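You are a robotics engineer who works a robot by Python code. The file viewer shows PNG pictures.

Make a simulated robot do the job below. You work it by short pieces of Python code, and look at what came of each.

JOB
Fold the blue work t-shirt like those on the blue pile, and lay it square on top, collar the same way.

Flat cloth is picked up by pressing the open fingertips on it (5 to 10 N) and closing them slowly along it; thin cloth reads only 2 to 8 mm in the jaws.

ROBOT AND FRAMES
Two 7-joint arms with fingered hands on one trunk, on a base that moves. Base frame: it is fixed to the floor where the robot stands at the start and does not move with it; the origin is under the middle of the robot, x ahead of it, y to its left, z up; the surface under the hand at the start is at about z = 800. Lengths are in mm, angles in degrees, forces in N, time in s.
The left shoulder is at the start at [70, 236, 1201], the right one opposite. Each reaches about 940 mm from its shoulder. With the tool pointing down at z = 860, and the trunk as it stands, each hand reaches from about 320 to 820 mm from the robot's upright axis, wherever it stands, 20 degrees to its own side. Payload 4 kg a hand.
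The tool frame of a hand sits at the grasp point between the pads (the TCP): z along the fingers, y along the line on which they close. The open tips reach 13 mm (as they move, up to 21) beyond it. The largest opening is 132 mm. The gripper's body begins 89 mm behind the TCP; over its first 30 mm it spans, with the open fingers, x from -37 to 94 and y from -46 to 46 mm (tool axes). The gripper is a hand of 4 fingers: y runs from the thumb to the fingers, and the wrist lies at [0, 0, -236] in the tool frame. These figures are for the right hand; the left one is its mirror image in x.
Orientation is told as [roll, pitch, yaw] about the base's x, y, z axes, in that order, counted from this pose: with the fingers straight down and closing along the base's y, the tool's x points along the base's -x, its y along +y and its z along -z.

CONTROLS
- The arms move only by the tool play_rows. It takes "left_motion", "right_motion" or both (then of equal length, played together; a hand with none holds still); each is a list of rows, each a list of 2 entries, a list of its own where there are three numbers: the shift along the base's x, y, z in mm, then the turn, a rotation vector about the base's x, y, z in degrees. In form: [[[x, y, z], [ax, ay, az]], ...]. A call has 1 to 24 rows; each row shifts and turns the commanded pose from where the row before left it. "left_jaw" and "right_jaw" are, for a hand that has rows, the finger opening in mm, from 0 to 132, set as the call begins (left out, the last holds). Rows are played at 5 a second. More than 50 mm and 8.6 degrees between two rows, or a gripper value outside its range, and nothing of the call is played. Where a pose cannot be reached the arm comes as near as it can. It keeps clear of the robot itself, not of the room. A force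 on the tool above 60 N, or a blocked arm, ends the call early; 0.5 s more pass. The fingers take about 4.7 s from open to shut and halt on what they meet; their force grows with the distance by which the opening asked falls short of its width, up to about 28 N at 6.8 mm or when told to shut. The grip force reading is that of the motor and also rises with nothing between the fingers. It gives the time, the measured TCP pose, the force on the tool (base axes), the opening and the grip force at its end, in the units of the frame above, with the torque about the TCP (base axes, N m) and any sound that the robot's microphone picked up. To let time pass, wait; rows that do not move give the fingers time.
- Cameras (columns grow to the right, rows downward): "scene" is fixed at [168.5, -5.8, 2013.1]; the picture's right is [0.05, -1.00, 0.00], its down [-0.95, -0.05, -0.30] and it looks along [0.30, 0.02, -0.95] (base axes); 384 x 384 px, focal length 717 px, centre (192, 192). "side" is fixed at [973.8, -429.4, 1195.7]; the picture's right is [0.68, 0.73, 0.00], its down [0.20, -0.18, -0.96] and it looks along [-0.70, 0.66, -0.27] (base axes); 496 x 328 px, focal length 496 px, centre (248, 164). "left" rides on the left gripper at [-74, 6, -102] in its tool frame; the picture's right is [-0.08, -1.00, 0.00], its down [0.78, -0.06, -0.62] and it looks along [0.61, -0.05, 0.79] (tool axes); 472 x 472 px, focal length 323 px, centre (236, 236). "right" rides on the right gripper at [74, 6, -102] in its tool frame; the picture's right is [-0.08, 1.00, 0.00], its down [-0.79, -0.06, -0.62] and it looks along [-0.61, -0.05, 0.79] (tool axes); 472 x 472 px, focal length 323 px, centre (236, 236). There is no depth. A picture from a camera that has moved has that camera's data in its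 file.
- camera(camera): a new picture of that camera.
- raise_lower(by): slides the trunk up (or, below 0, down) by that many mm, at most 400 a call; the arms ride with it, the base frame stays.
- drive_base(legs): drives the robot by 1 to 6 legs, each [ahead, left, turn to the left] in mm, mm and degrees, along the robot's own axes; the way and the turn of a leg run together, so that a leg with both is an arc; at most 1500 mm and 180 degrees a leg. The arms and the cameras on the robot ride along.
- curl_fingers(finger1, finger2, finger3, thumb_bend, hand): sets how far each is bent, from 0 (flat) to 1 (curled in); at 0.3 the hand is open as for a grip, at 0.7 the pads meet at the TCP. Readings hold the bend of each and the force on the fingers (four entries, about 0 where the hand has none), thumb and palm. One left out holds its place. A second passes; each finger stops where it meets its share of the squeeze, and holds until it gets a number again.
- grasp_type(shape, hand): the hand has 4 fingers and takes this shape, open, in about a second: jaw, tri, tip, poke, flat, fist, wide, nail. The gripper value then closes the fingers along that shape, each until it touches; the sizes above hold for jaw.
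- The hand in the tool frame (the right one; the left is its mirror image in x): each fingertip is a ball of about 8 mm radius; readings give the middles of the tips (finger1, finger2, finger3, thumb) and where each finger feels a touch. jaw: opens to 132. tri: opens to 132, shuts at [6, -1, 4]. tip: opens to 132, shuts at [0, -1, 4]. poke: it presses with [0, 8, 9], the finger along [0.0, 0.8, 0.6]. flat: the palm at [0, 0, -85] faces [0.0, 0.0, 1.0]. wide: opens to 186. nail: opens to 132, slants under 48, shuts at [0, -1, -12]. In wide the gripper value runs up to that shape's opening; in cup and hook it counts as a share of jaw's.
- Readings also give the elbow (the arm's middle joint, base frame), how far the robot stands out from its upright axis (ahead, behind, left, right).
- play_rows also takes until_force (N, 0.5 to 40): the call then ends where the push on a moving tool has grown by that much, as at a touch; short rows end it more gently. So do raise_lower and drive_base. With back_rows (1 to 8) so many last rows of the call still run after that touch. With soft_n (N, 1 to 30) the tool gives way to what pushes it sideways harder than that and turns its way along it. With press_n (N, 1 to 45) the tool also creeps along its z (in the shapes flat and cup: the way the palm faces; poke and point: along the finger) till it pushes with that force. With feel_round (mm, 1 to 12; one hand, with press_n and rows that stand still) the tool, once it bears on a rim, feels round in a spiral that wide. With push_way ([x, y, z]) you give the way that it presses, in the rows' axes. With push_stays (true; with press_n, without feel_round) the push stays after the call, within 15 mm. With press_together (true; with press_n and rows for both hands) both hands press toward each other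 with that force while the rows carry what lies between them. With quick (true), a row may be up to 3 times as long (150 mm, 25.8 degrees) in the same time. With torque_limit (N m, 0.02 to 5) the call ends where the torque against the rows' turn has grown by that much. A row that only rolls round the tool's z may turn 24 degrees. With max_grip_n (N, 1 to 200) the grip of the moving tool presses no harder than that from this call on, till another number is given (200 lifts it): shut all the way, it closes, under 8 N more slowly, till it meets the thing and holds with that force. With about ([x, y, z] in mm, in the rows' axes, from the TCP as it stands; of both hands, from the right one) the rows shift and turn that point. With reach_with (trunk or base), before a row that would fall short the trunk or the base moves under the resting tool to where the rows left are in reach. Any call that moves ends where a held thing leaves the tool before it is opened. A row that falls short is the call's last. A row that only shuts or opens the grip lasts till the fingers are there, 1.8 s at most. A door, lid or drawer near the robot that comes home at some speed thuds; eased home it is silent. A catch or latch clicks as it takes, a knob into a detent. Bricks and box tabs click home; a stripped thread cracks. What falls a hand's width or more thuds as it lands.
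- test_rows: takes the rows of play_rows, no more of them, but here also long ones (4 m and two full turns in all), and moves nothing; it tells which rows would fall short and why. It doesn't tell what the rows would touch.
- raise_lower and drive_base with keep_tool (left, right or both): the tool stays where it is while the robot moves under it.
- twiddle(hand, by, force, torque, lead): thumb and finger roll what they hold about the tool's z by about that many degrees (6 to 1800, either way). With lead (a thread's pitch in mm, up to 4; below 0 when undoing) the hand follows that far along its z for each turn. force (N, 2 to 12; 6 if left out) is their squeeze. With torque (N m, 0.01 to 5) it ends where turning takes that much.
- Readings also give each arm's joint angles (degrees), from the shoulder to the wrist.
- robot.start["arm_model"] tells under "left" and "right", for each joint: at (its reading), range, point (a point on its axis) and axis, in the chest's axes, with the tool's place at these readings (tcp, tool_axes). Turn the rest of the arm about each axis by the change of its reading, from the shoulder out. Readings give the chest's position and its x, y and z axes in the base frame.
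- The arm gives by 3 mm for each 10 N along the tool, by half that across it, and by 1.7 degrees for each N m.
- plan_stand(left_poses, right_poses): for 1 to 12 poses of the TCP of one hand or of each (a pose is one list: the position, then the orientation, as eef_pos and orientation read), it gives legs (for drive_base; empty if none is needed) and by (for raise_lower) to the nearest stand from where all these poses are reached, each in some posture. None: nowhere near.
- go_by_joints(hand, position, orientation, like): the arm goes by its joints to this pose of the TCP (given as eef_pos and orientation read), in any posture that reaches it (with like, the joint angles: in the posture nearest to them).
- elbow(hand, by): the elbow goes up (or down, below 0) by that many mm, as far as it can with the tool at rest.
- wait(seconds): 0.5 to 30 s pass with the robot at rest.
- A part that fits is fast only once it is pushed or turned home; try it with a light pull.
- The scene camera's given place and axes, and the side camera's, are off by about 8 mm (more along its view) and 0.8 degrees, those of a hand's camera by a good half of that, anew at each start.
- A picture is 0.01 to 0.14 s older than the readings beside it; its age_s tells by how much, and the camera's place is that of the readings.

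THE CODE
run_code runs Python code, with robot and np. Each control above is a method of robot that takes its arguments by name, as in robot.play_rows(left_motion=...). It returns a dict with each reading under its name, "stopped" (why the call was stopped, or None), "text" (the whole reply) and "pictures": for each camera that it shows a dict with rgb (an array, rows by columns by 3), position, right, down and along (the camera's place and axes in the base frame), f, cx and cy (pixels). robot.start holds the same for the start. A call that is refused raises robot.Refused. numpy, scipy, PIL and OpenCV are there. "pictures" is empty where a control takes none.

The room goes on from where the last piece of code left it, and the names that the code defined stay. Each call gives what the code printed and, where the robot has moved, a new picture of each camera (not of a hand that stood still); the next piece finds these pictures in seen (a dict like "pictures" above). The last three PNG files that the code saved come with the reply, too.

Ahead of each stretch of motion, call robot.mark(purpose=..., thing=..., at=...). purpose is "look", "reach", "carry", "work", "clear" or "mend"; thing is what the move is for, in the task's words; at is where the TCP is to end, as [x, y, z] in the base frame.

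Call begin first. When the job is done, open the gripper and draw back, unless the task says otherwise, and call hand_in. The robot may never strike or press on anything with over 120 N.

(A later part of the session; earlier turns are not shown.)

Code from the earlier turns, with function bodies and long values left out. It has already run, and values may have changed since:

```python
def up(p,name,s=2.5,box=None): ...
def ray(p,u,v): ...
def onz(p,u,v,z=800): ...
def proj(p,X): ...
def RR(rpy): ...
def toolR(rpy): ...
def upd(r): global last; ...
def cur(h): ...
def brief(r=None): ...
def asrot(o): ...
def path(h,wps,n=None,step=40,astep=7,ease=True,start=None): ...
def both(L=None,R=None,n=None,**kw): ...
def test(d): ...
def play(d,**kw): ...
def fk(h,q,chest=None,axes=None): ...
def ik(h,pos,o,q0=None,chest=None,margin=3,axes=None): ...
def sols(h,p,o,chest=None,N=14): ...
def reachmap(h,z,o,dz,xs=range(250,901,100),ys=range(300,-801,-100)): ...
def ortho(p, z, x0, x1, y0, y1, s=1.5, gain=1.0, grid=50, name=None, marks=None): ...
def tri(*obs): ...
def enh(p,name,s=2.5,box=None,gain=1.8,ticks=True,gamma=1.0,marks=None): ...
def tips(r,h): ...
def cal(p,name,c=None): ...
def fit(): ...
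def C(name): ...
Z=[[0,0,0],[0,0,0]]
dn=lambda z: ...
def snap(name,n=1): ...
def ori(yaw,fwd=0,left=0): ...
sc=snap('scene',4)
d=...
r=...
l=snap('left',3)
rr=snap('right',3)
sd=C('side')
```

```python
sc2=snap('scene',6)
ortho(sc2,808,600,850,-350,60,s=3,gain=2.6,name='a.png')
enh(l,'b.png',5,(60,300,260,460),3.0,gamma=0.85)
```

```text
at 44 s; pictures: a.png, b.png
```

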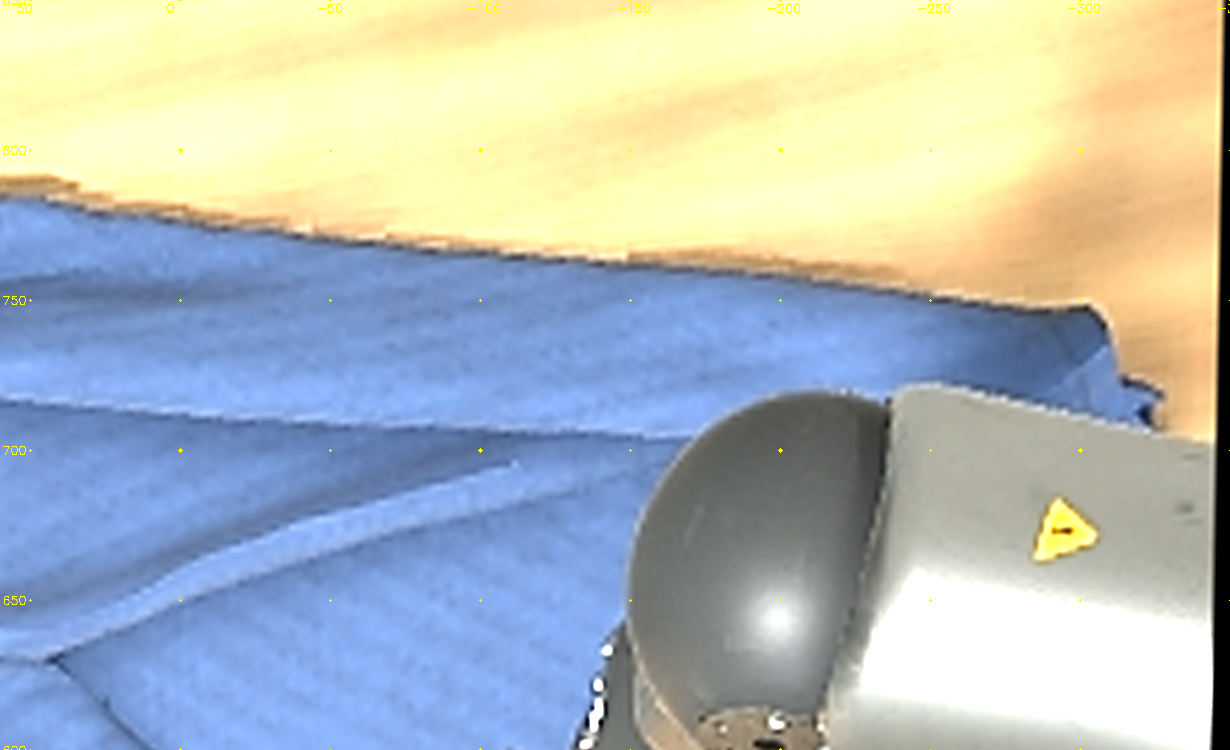

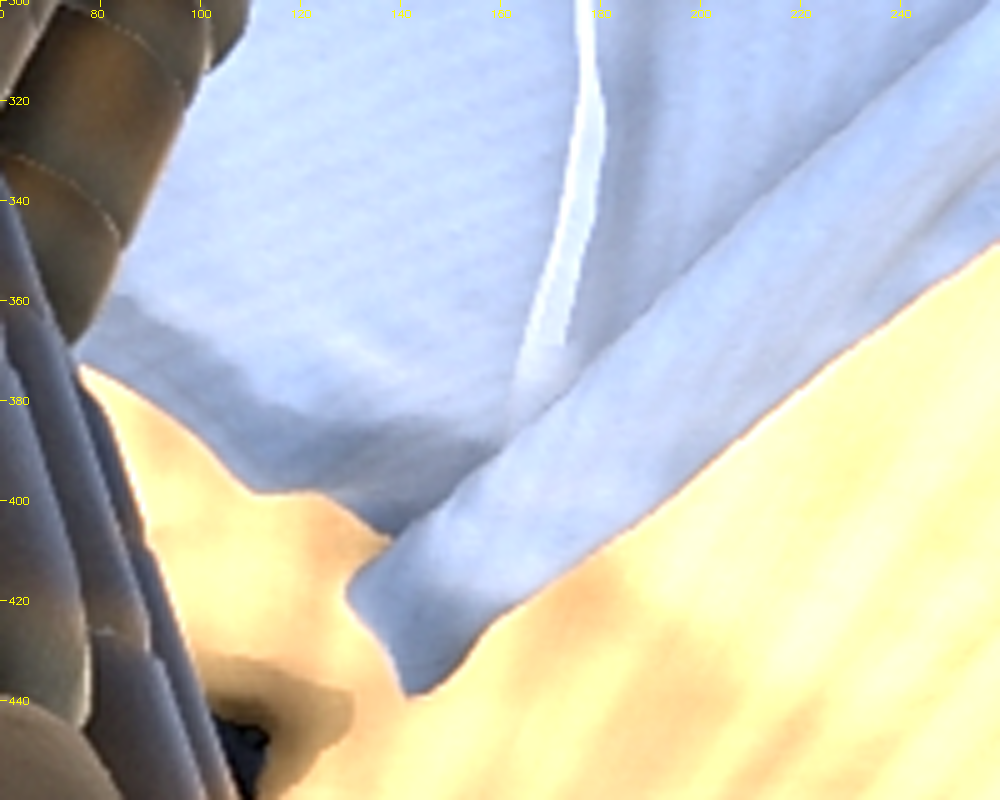

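```python
d=both(L=[([560,213,880],ori(117)),([558,210,845],ori(117))],R=[([690,-300,900],ori(90,8))],step=35)
r=test(d)
if 'short' not in r['text']:
    robot.mark(purpose='reach',thing='blue work t-shirt (shoulder and hem corner)',at=[558,210,845])
    r=play(d,left_jaw=55,right_jaw=70)
    l=snap('left',2); rr=snap('right',2); sc2=snap('scene',2)
    enh(l,'a.png',2.6,(40,0,440,400),3.2,gamma=0.85,marks=[[558,210,810]])
    enh(rr,'b.png',3,(60,0,400,360),2.6,gamma=0.9)
```

```text
every row is in reach
left fingertips at the last pose, as now bent (base frame): [[504.0, 209.0, 840.0], [515.0, 188.0, 840.0], [525.0, 168.0, 840.0], [601.0, 232.0, 842.0]]
right fingertips at the last pose, as now bent (base frame): [[649.0, -323.0, 888.0], [648.0, -300.0, 888.0], [648.0, -277.0, 888.0], [734.0, -300.0, 902.0]]
t 46.0 stopped None
  left [557.8, 210.3, 844.9] [-0.1, -0.1, 116.7] F [-0.3, -0.2, 0.4] open 55.5 grip 0.0 J [86.5, 30.7, -116.9, 83.6, -61.1, -0.2, -9.6]
  right [689.3, -300.7, 899.0] [-8.0, 0.1, 90.3] F [-0.3, -0.2, -0.4] open 69.7 grip 0.1 J [92.7, 28.0, -124.3, 60.5, -54.8, 12.7, -52.3]
at 46 s; pictures: scene, right, left, side, a.png, b.png
```

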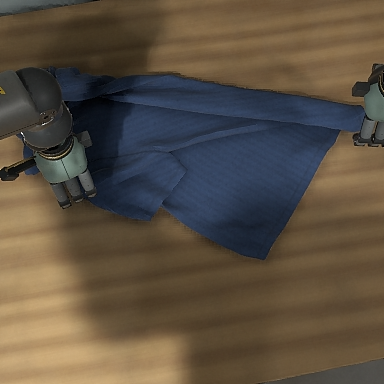

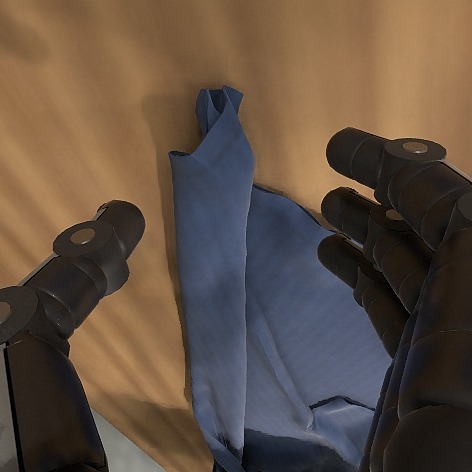

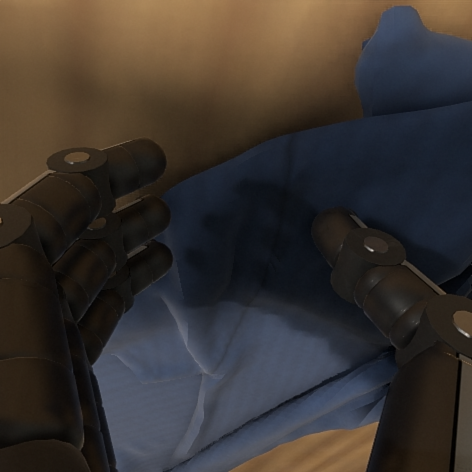

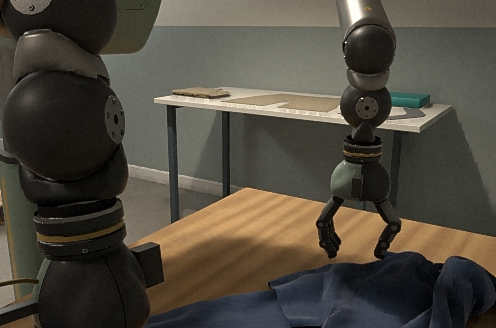

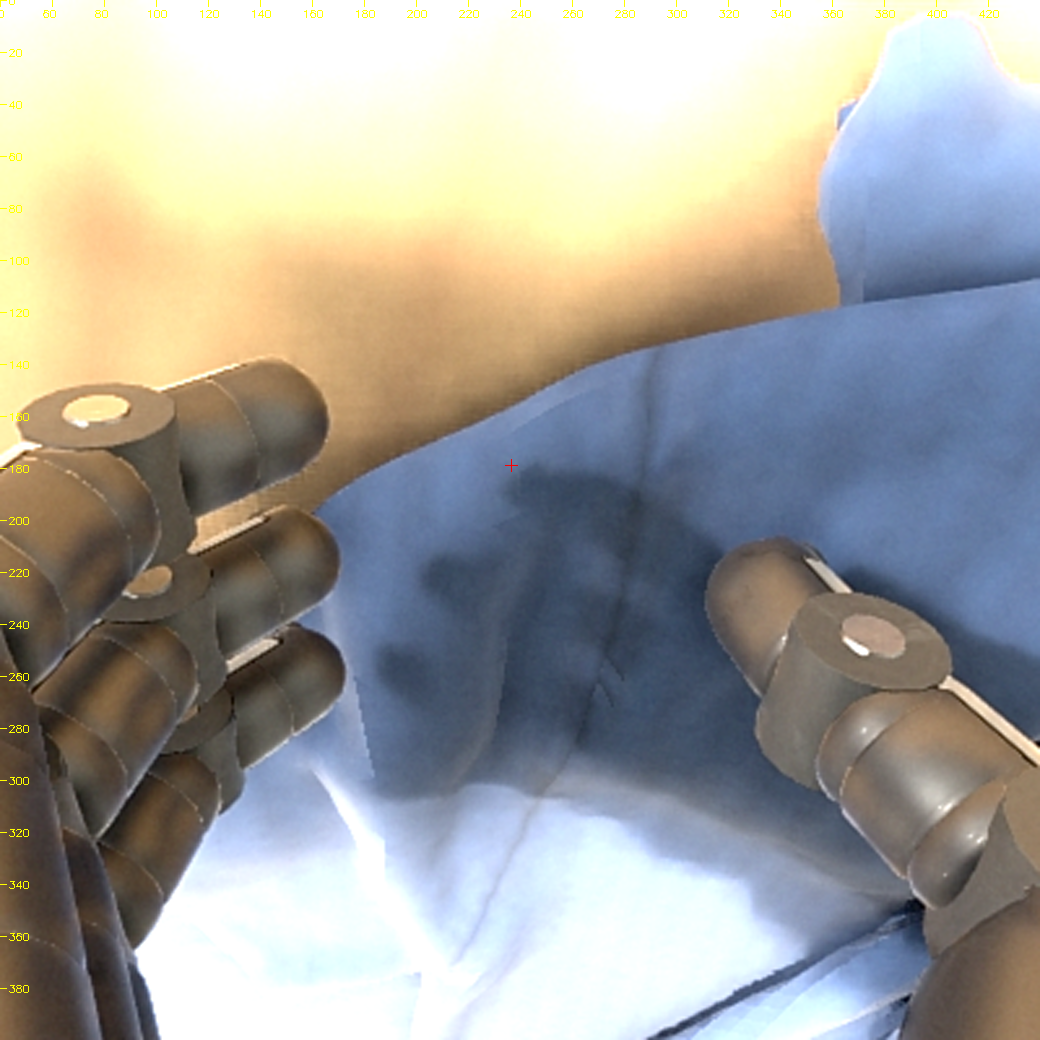

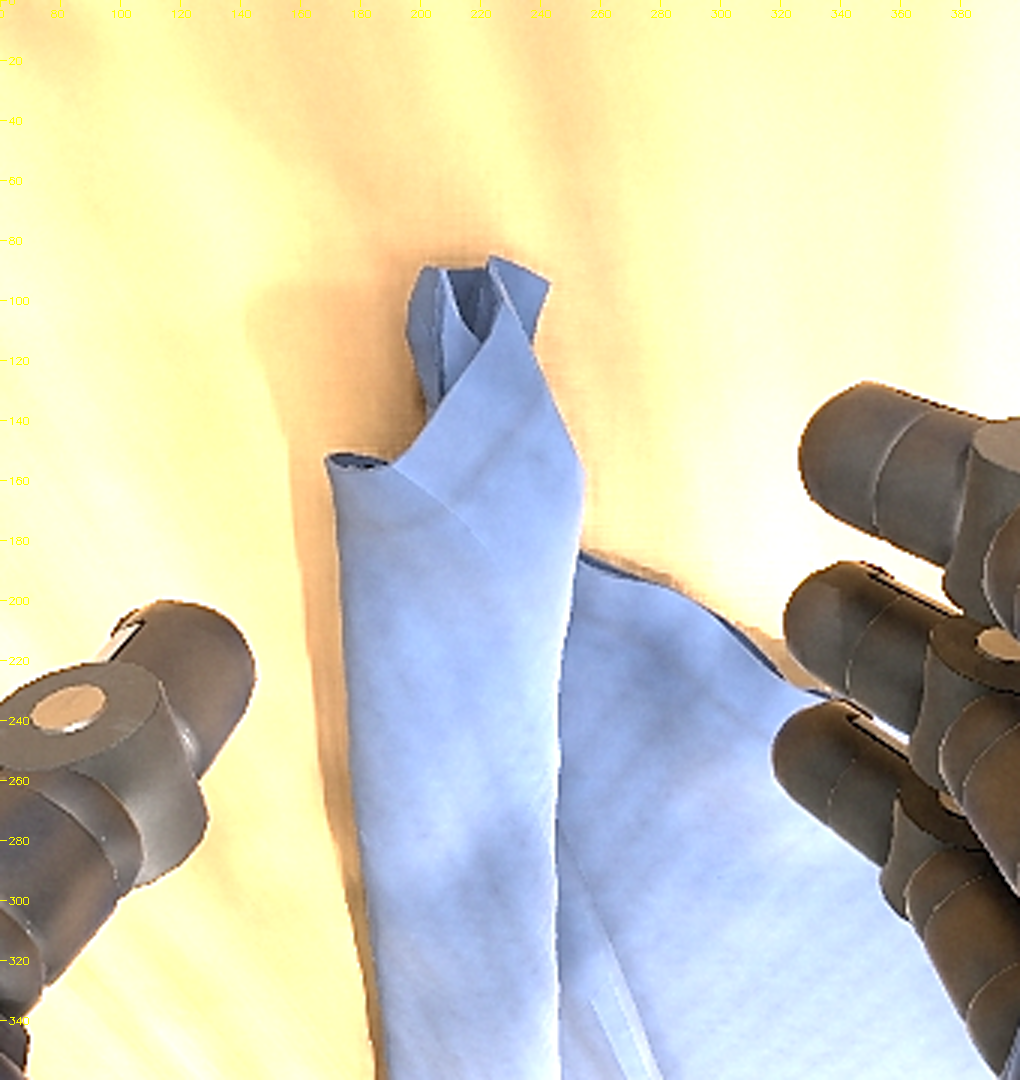

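```python
robot.mark(purpose='reach',thing='blue work t-shirt (shoulder)',at=[562,211,816])
r=play({'left_motion':[[[2,1,-8],[0,0,0]],[[2,0,-7],[0,0,0]],dn(-5)]+[dn(-3)]*6},until_force=4)
r=play({'left_motion':[Z]*14},left_jaw=0,press_n=5)
print(r['left_fingertips'])
```

```text
t 48.5 stopped stopped in row 9 (left hand): the force on the tool changed by as much as was asked; the commanded pose now lies on the row's line, as far along as the tool got
  left [561.8, 210.2, 814.9] [0.0, 0.0, 116.7] F [-0.2, 0.2, 1.2] open 54.9 grip 0.0 J [83.2, 28.8, -117.5, 78.8, -58.5, -0.4, -11.9]
  right [689.2, -300.4, 899.1] [-8.0, 0.1, 90.2] F [-0.2, 0.1, -0.3] open 69.7 grip 0.0 J [92.7, 28.0, -124.3, 60.5, -54.8, 12.6, -52.2]
t 54.4 stopped None
  left [562.5, 210.9, 813.8] [-0.2, 0.0, 116.8] F [0.9, 0.8, 4.8] open 0.0 grip 28.3 J [83.0, 28.8, -117.5, 78.6, -58.4, -0.6, -12.0]
  right [689.1, -300.5, 899.4] [-8.1, 0.1, 90.2] F [0.0, -0.2, -0.2] open 69.7 grip 0.1 J [92.7, 28.0, -124.3, 60.5, -54.8, 12.6, -52.2]
[[-23.5, -12.0, -1.3], [0.1, 6.7, 5.6], [23.0, -3.3, 2.8], [0.0, -13.4, 2.6]]
at 54 s; pictures: scene, left, side
```

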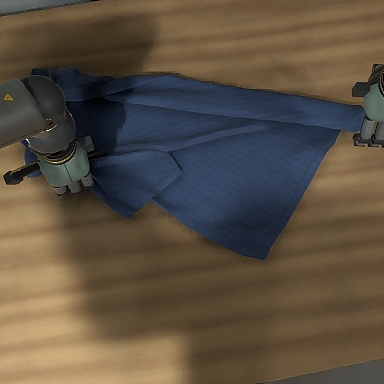

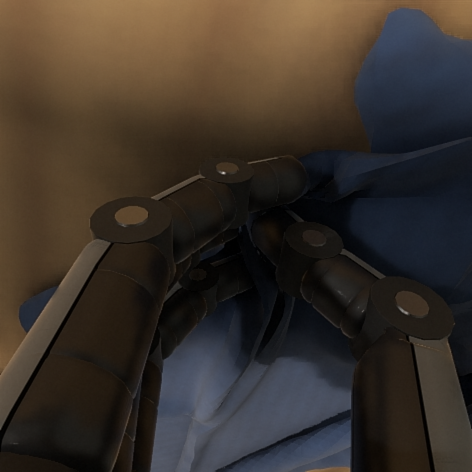

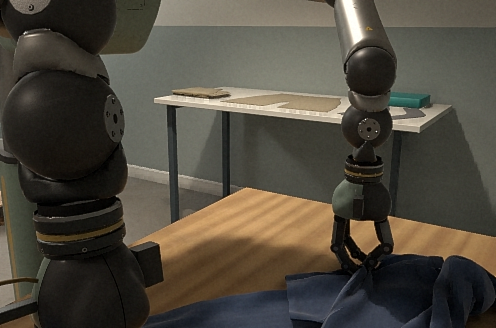

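```python
robot.mark(purpose='work',thing='blue work t-shirt (open it out)',at=[690,225,1030])
d=both(L=[([575,215,880],ori(112)),([690,225,1030],ori(90,5))],step=25)
r=play(d)
rr=snap('right',2); sc2=snap('scene',3)
ortho(sc2,808,350,880,-350,380,s=1.7,gain=2.4,name='a.png')
enh(rr,'b.png',2.5,(60,0,400,472),2.6,gamma=0.9)
```

```text
t 58.0 stopped None
  left [689.6, 225.3, 1027.2] [-5.0, 0.1, 90.2] F [0.1, -0.1, -0.3] open 0.0 grip 28.5 J [104.2, 21.7, -119.6, 62.8, -69.9, 19.2, -47.4]
  right [689.4, -300.7, 899.2] [-8.1, 0.1, 90.2] F [-0.4, 0.0, -0.4] open 69.7 grip 0.1 J [92.8, 28.1, -124.2, 60.7, -54.9, 12.5, -52.1]
at 59 s; pictures: scene, left, side, a.png, b.png
```

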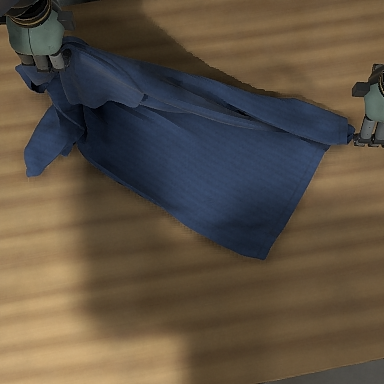

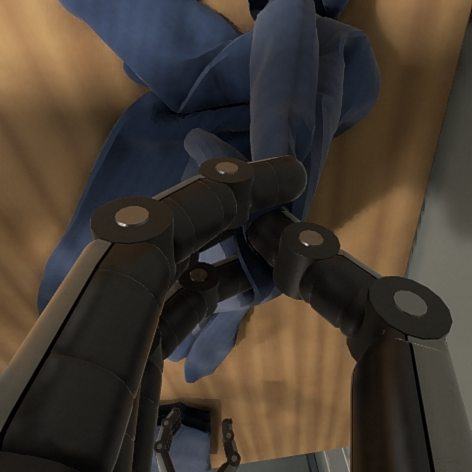

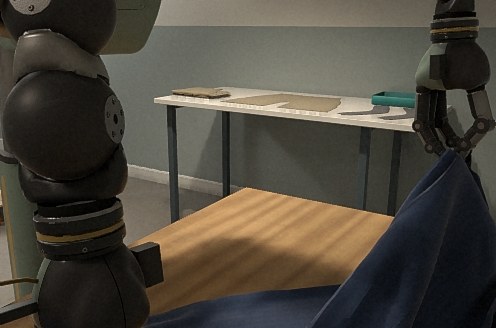

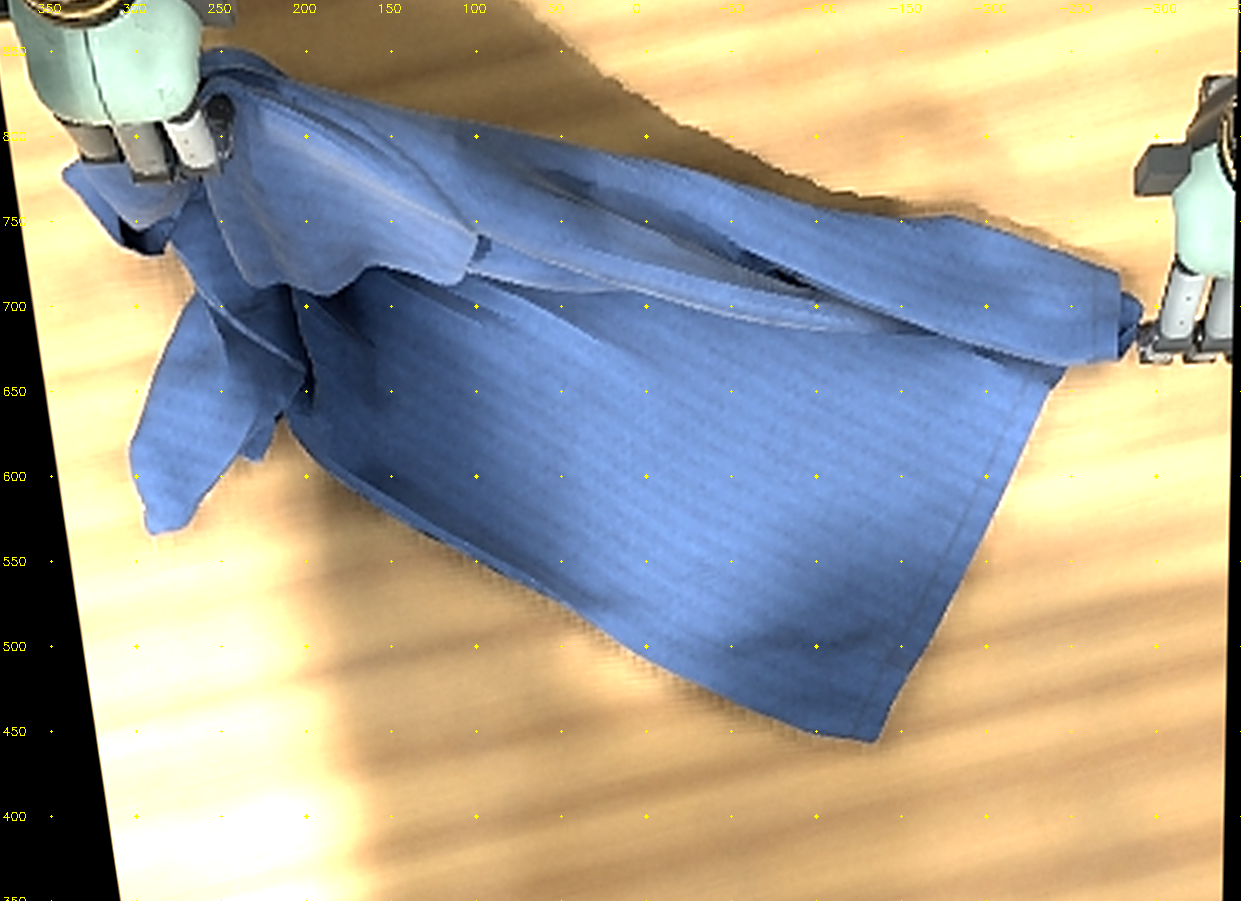

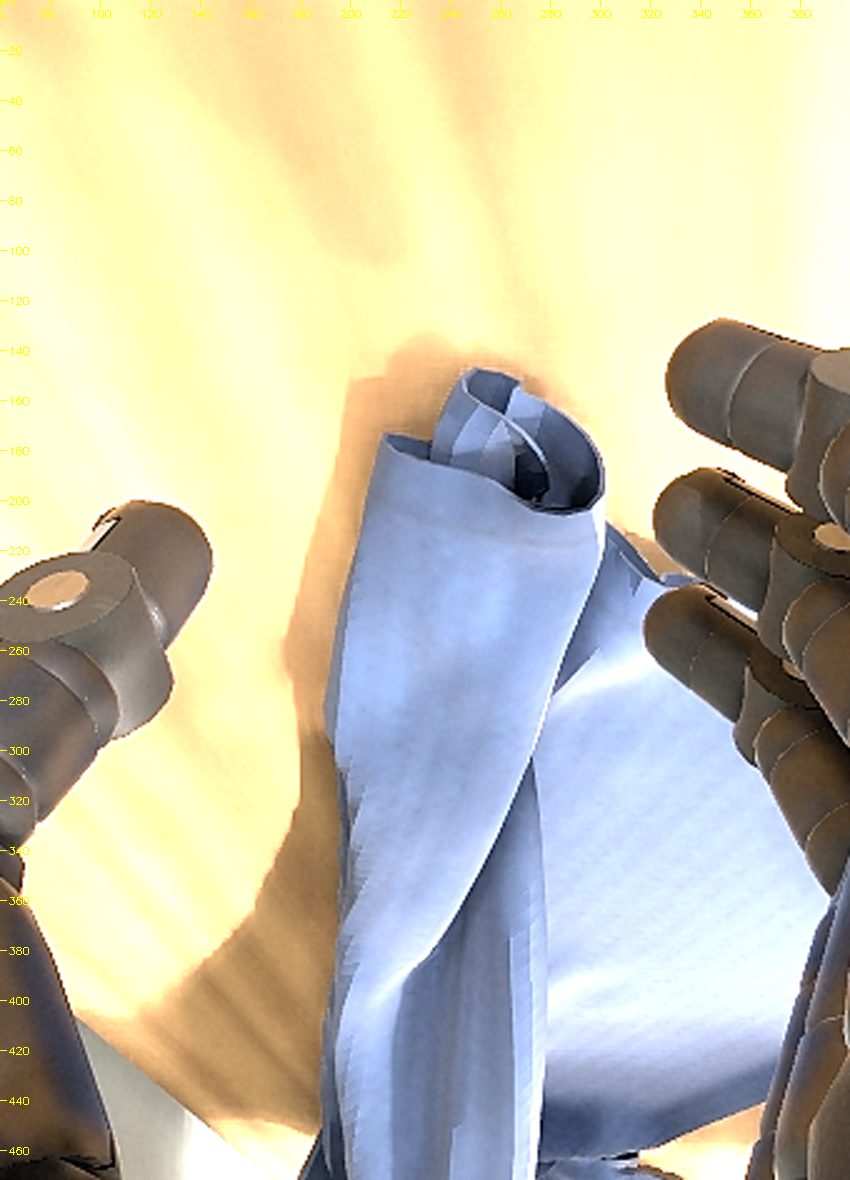

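```python
for p,o in [([680,-20,1400],ori(90,35,-25)),([660,0,1400],ori(90,45,-15)),([680,-20,1380],ori(80,30,-35))]:
    d=both(L=[([690,130,1220],ori(90,15,-10)),(p,o)],step=35)
    r=test(d)
```

```text
every row is in reach
left fingertips at the last pose, as now bent (base frame): [[692.0, 3.0, 1399.0], [678.0, -24.0, 1392.0], [680.0, -41.0, 1410.0], [690.0, -20.0, 1405.0]]
every row is in reach
left fingertips at the last pose, as now bent (base frame): [[670.0, 24.0, 1404.0], [659.0, -2.0, 1391.0], [661.0, -22.0, 1407.0], [669.0, 1.0, 1407.0]]
every row is in reach
left fingertips at the last pose, as now bent (base frame): [[696.0, 0.0, 1378.0], [677.0, -24.0, 1372.0], [676.0, -40.0, 1392.0], [690.0, -21.0, 1386.0]]
at 59 s; pictures: scene, side
```

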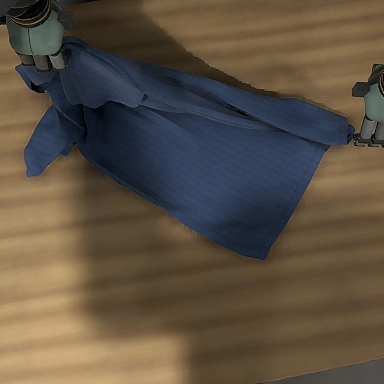

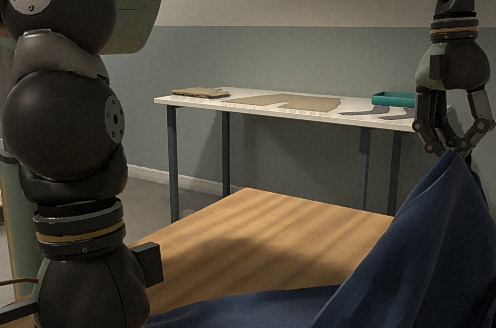

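```python
robot.mark(purpose='work',thing='blue work t-shirt (let the hem unroll)',at=[680,-20,1400])
d=both(L=[([690,130,1220],ori(90,15,-10)),([680,-20,1400],ori(90,35,-25))],step=35)
r=play(d)
rr=snap('right',2); sc2=snap('scene',3); sd=snap('side',3)
enh(sd,'a.png',2.5,None,3.2,gamma=0.9)
enh(rr,'b.png',2.2,None,2.6,gamma=0.9)
```

```text
t 62.2 stopped None
  left [679.5, -20.9, 1399.9] [-37.1, 23.5, 81.8] F [-0.5, 0.4, -1.0] open 0.0 grip 28.0 J [128.3, 19.4, -95.0, 78.8, -64.8, 13.5, -19.9]
  right [689.4, -300.7, 899.0] [-8.0, 0.1, 90.2] F [-0.1, -0.1, -0.3] open 69.7 grip 0.1 J [92.7, 28.0, -124.3, 60.5, -54.8, 12.6, -52.2]
at 64 s; pictures: scene, left, side, a.png, b.png
```

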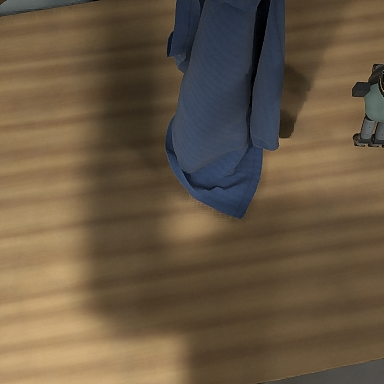

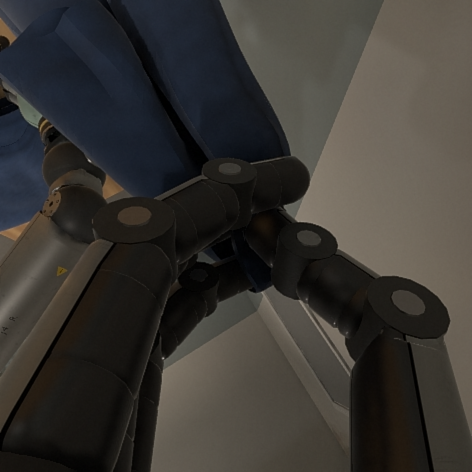

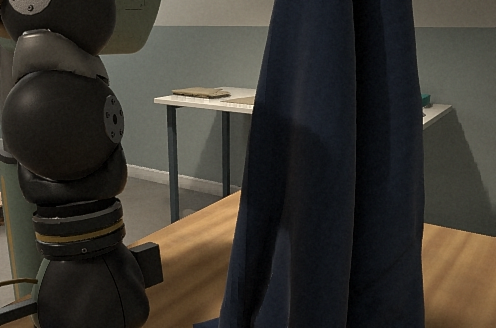

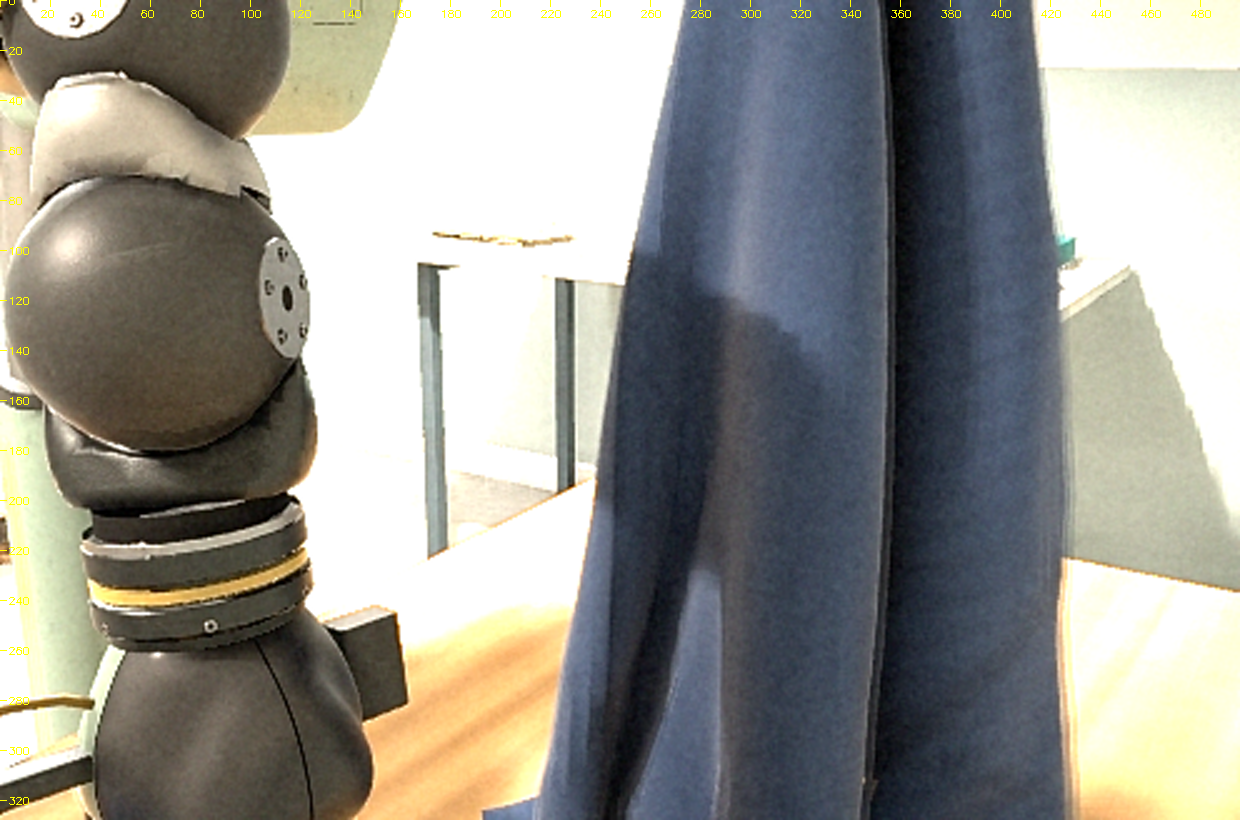

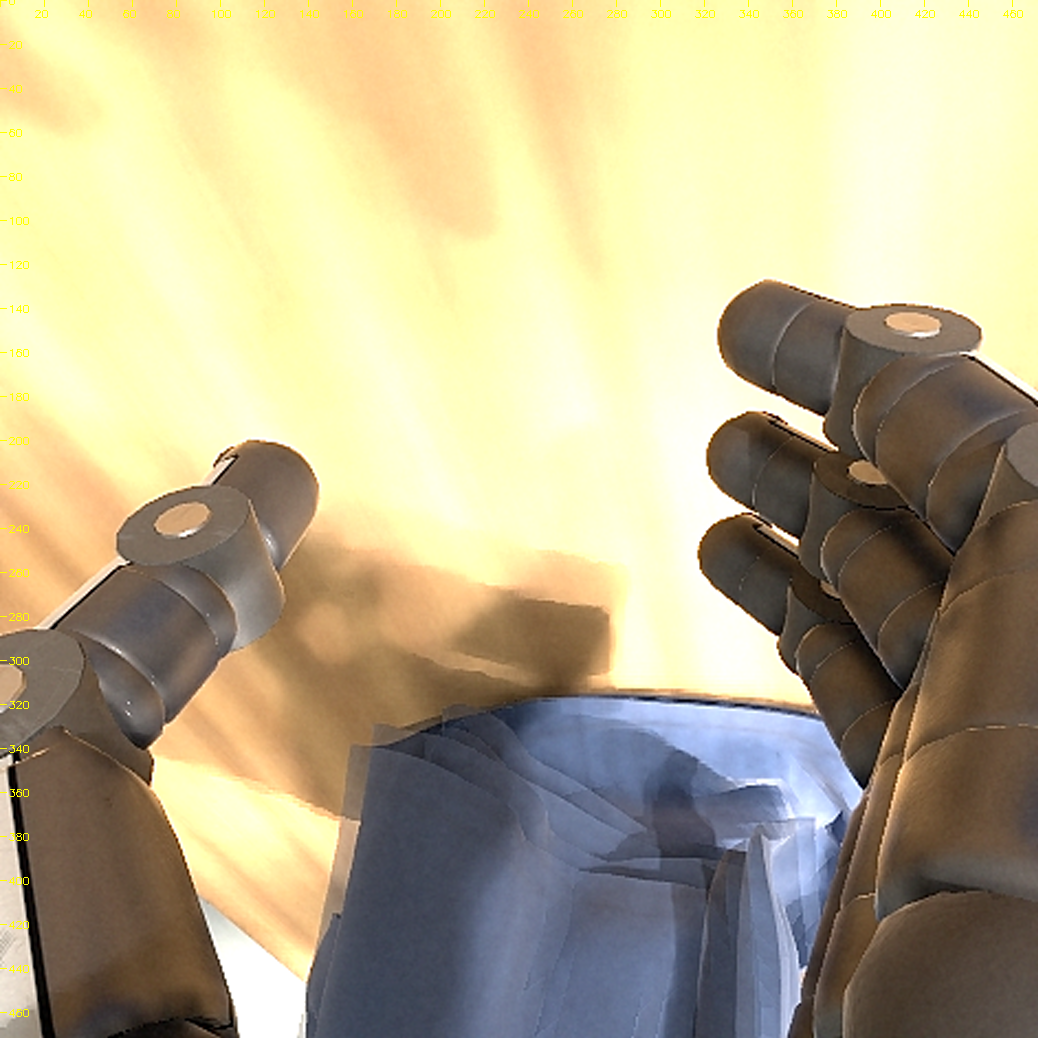

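```python
rr=snap('right',1); sc2=snap('scene',1); sd=snap('side',1)
enh(sc2,'a.png',4.5,(130,0,330,230),2.6,gamma=0.9)
enh(rr,'b.png',4,(120,270,420,472),2.8,gamma=0.9)
enh(sd,'c.png',3,(180,0,440,328),3.6,gamma=0.9)
```

```text
at 67 s; pictures: a.png, b.png, c.png
```

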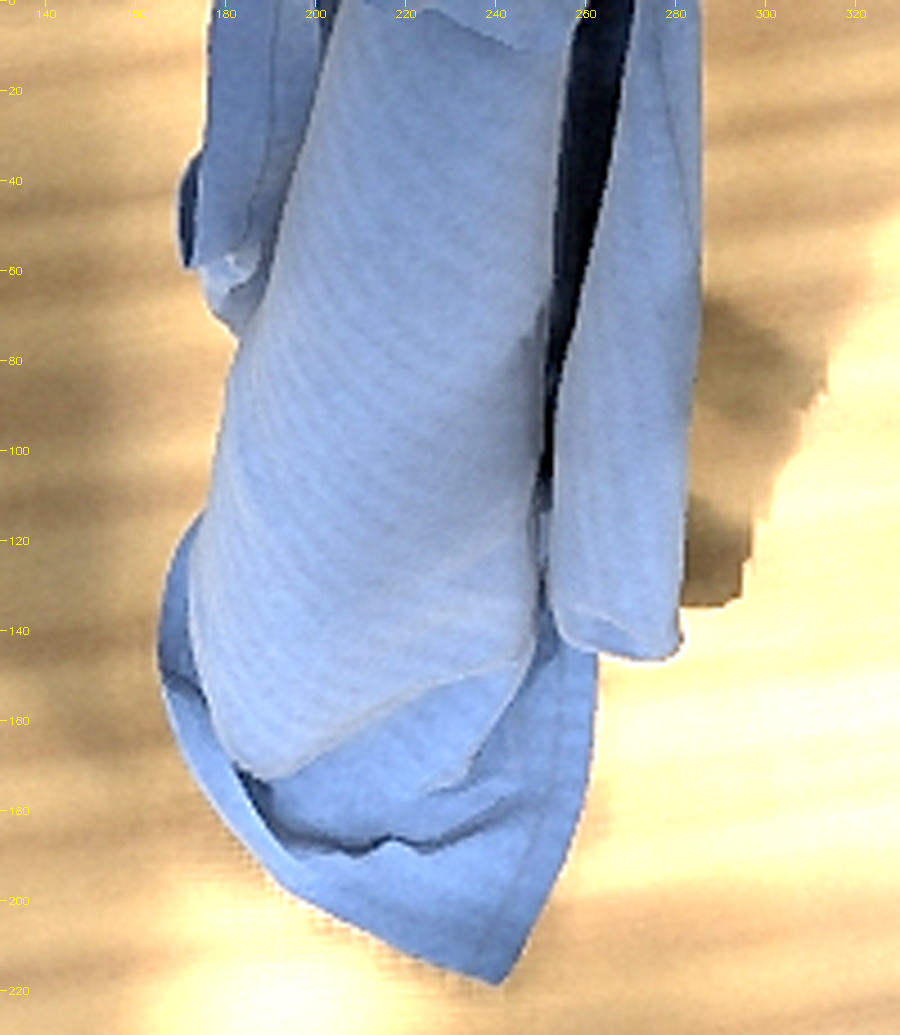

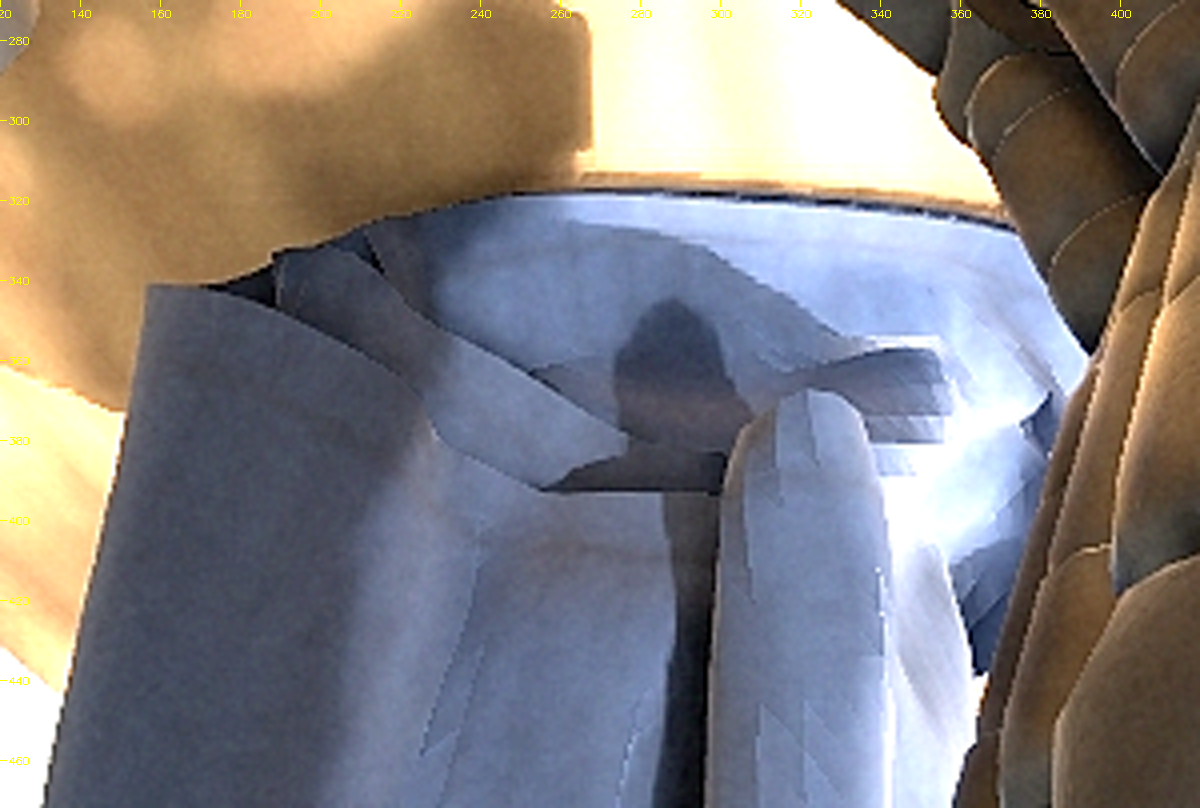

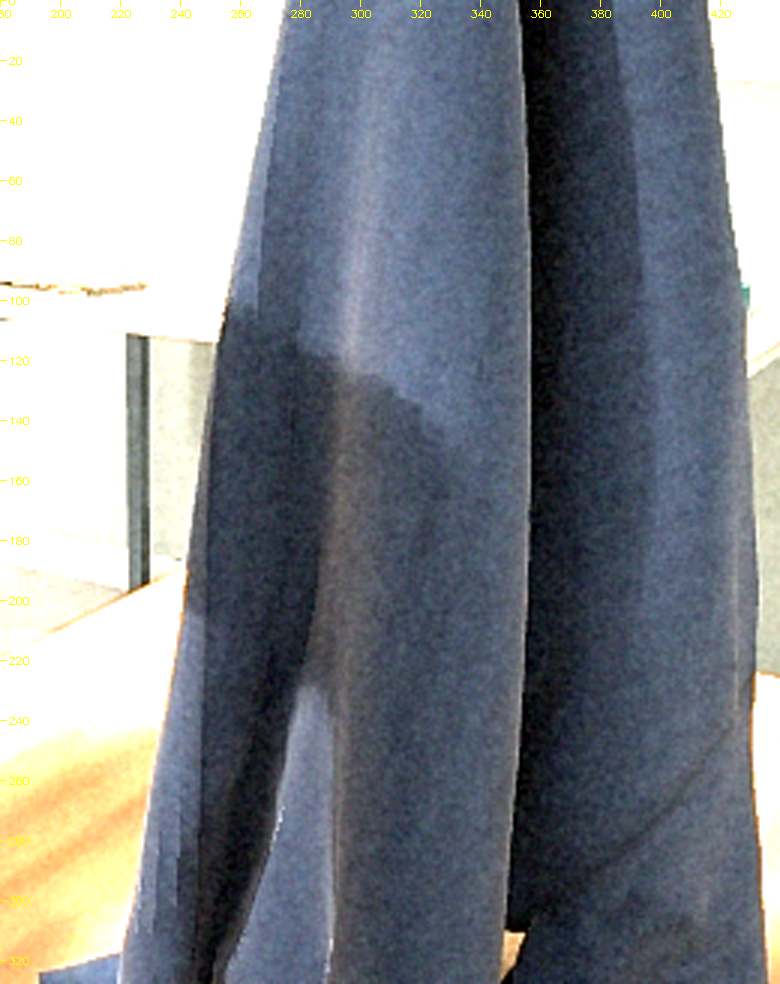

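```python
rr=snap('right',1); sc2=snap('scene',1); sd=snap('side',1)
rr_=snap('right',1)
print('still?',np.abs(rr['rgb'][300:,120:380].astype(float)-rr_['rgb'][300:,120:380]).mean())
rr=snap('right',4); sc2=snap('scene',4); sd=snap('side',4)
enh(sc2,'a.png',6.5,(220,0,320,165),2.6,gamma=0.9)
enh(rr,'b.png',7,(240,340,390,472),3.2,gamma=1.1)
enh(sd,'c.png',3.3,(190,0,370,328),4.5,gamma=1.0)
```

```text
still? 6.707207811568277
at 67 s; pictures: a.png, b.png, c.png
```

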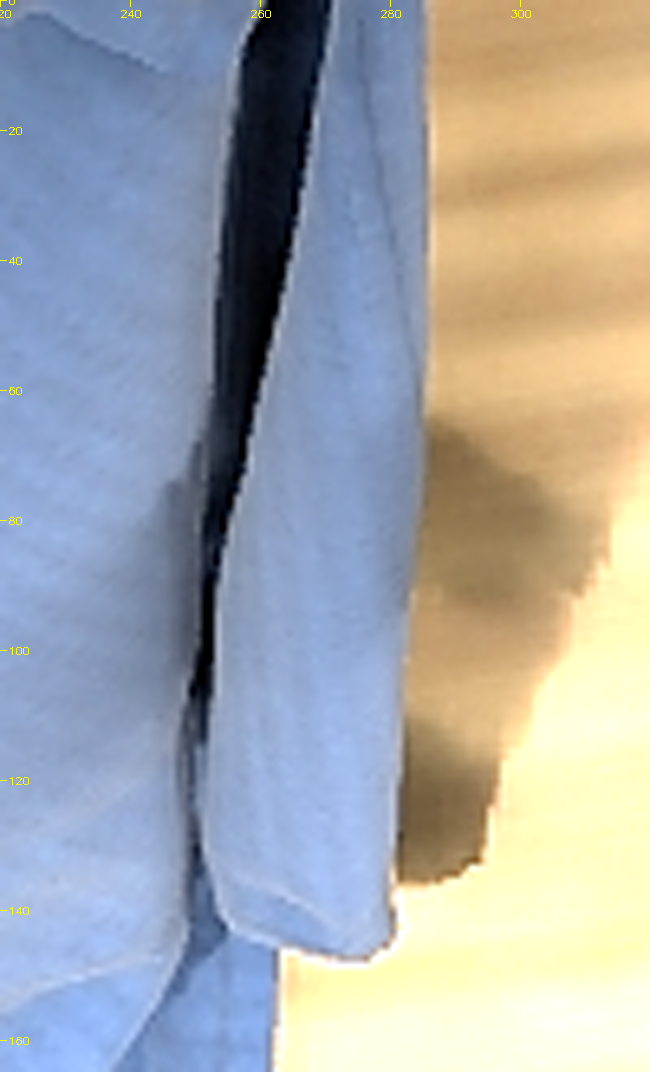

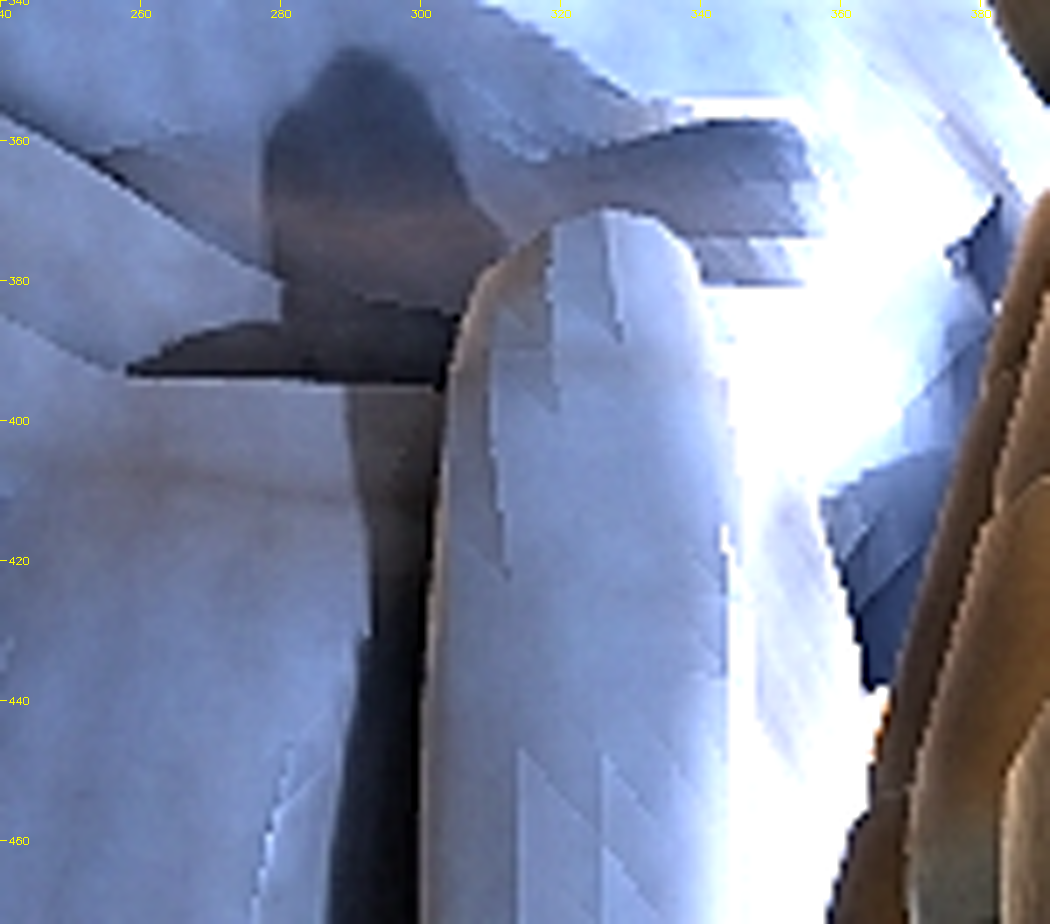

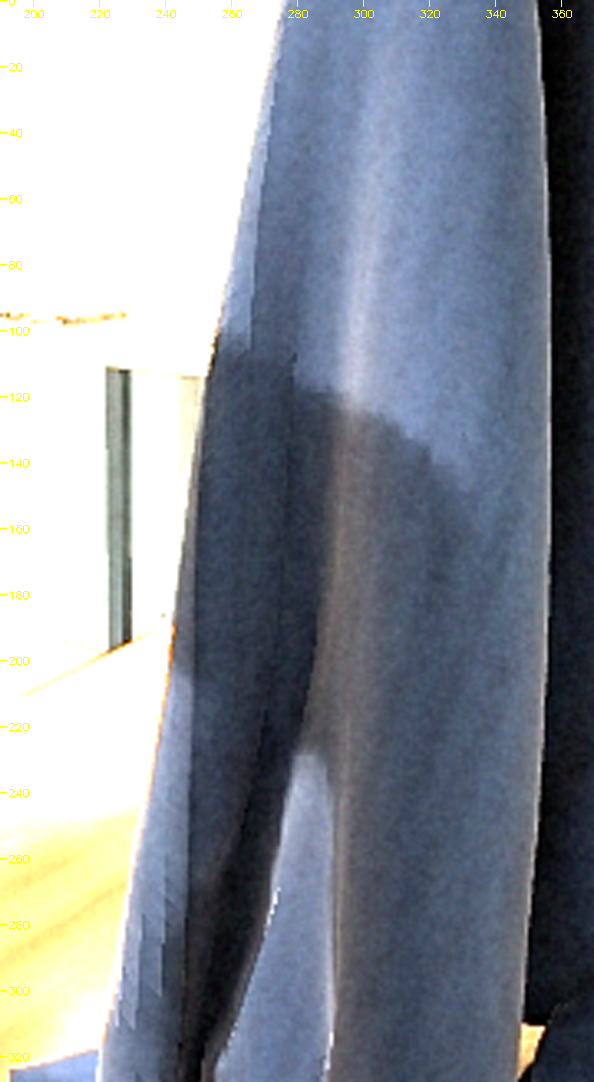

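```python
print('lobe bottom',tri((rr,327,370),(sc2,278,147)))
print('lobe near',tri((rr,340,380),(sc2,265,146)))
X=tri((rr,327,370),(sc2,278,147))[0]
print('in side',proj(sd,X))
# seam: scene points vs side line
for uv in [(275,0),(278,22),(282,45),(285,60)]:
    o,dv=ray(sc2,*uv)
    print(uv,[( (o+dv*(z-o[2])/dv[2]).round(0).tolist(),proj(sd,o+dv*(z-o[2])/dv[2]).round(0).tolist()) for z in (1150,1100,1050,1000)])
for uv in [(257,393),(303,394),(157,342),(305,385)]:
    print(uv,[onz(rr,*uv,z).round(0).tolist() for z in (830,850,870)])
print('corner B',onz(sc2,240.5,218,805))
```

```text
lobe bottom (array([ 634.7, -144.9,  861.7]), [2.0, 2.0])
lobe near (array([ 628.7, -124.3,  860.5]), [4.6, 4.6])
in side [220.5 358.4]
(275, 0) [([736.0, -101.0, 1150.0], [338.0, 86.0]), ([769.0, -106.0, 1100.0], [365.0, 154.0]), ([802.0, -111.0, 1050.0], [394.0, 228.0]), ([835.0, -117.0, 1000.0], [426.0, 307.0])]
(278, 22) [([702.0, -106.0, 1150.0], [301.0, 83.0]), ([732.0, -112.0, 1100.0], [324.0, 147.0]), ([763.0, -117.0, 1050.0], [347.0, 216.0]), ([794.0, -123.0, 1000.0], [373.0, 289.0])]
(282, 45) [([666.0, -112.0, 1150.0], [266.0, 80.0]), ([695.0, -118.0, 1100.0], [284.0, 141.0]), ([724.0, -124.0, 1050.0], [304.0, 206.0]), ([753.0, -130.0, 1000.0], [324.0, 274.0])]
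(285, 60) [([644.0, -117.0, 1150.0], [245.0, 79.0]), ([671.0, -123.0, 1100.0], [261.0, 138.0]), ([699.0, -130.0, 1050.0], [278.0, 200.0]), ([726.0, -136.0, 1000.0], [295.0, 265.0])]
(257, 393) [[696.0, -31.0, 830.0], [692.0, -72.0, 850.0], [689.0, -114.0, 870.0]]
(303, 394) [[648.0, -39.0, 830.0], [651.0, -80.0, 850.0], [653.0, -120.0, 870.0]]
(157, 342) [[789.0, -111.0, 830.0], [775.0, -143.0, 850.0], [760.0, -174.0, 870.0]]
(305, 385) [[647.0, -58.0, 830.0], [650.0, -96.0, 850.0], [652.0, -134.0, 870.0]]
corner B [516.7 -90.  805. ]
at 67 s; pictures: none, as the robot has not moved
```

```python
ortho(sc2,805,450,750,-250,100,s=3.2,gain=2.6,name='a.png')
for uv in [(240.5,218.5),(256,188),(262,160),(215,207),(192,196)]: print(onz(sc2,*uv,804))
```

```text
[516.1 -90.1 804. ]
[ 574.5 -115.2  804. ]
[ 628.6 -124.1  804. ]
[534.1 -44.1 804. ]
[551.6  -2.2 804. ]
at 67 s; pictures: a.png
```

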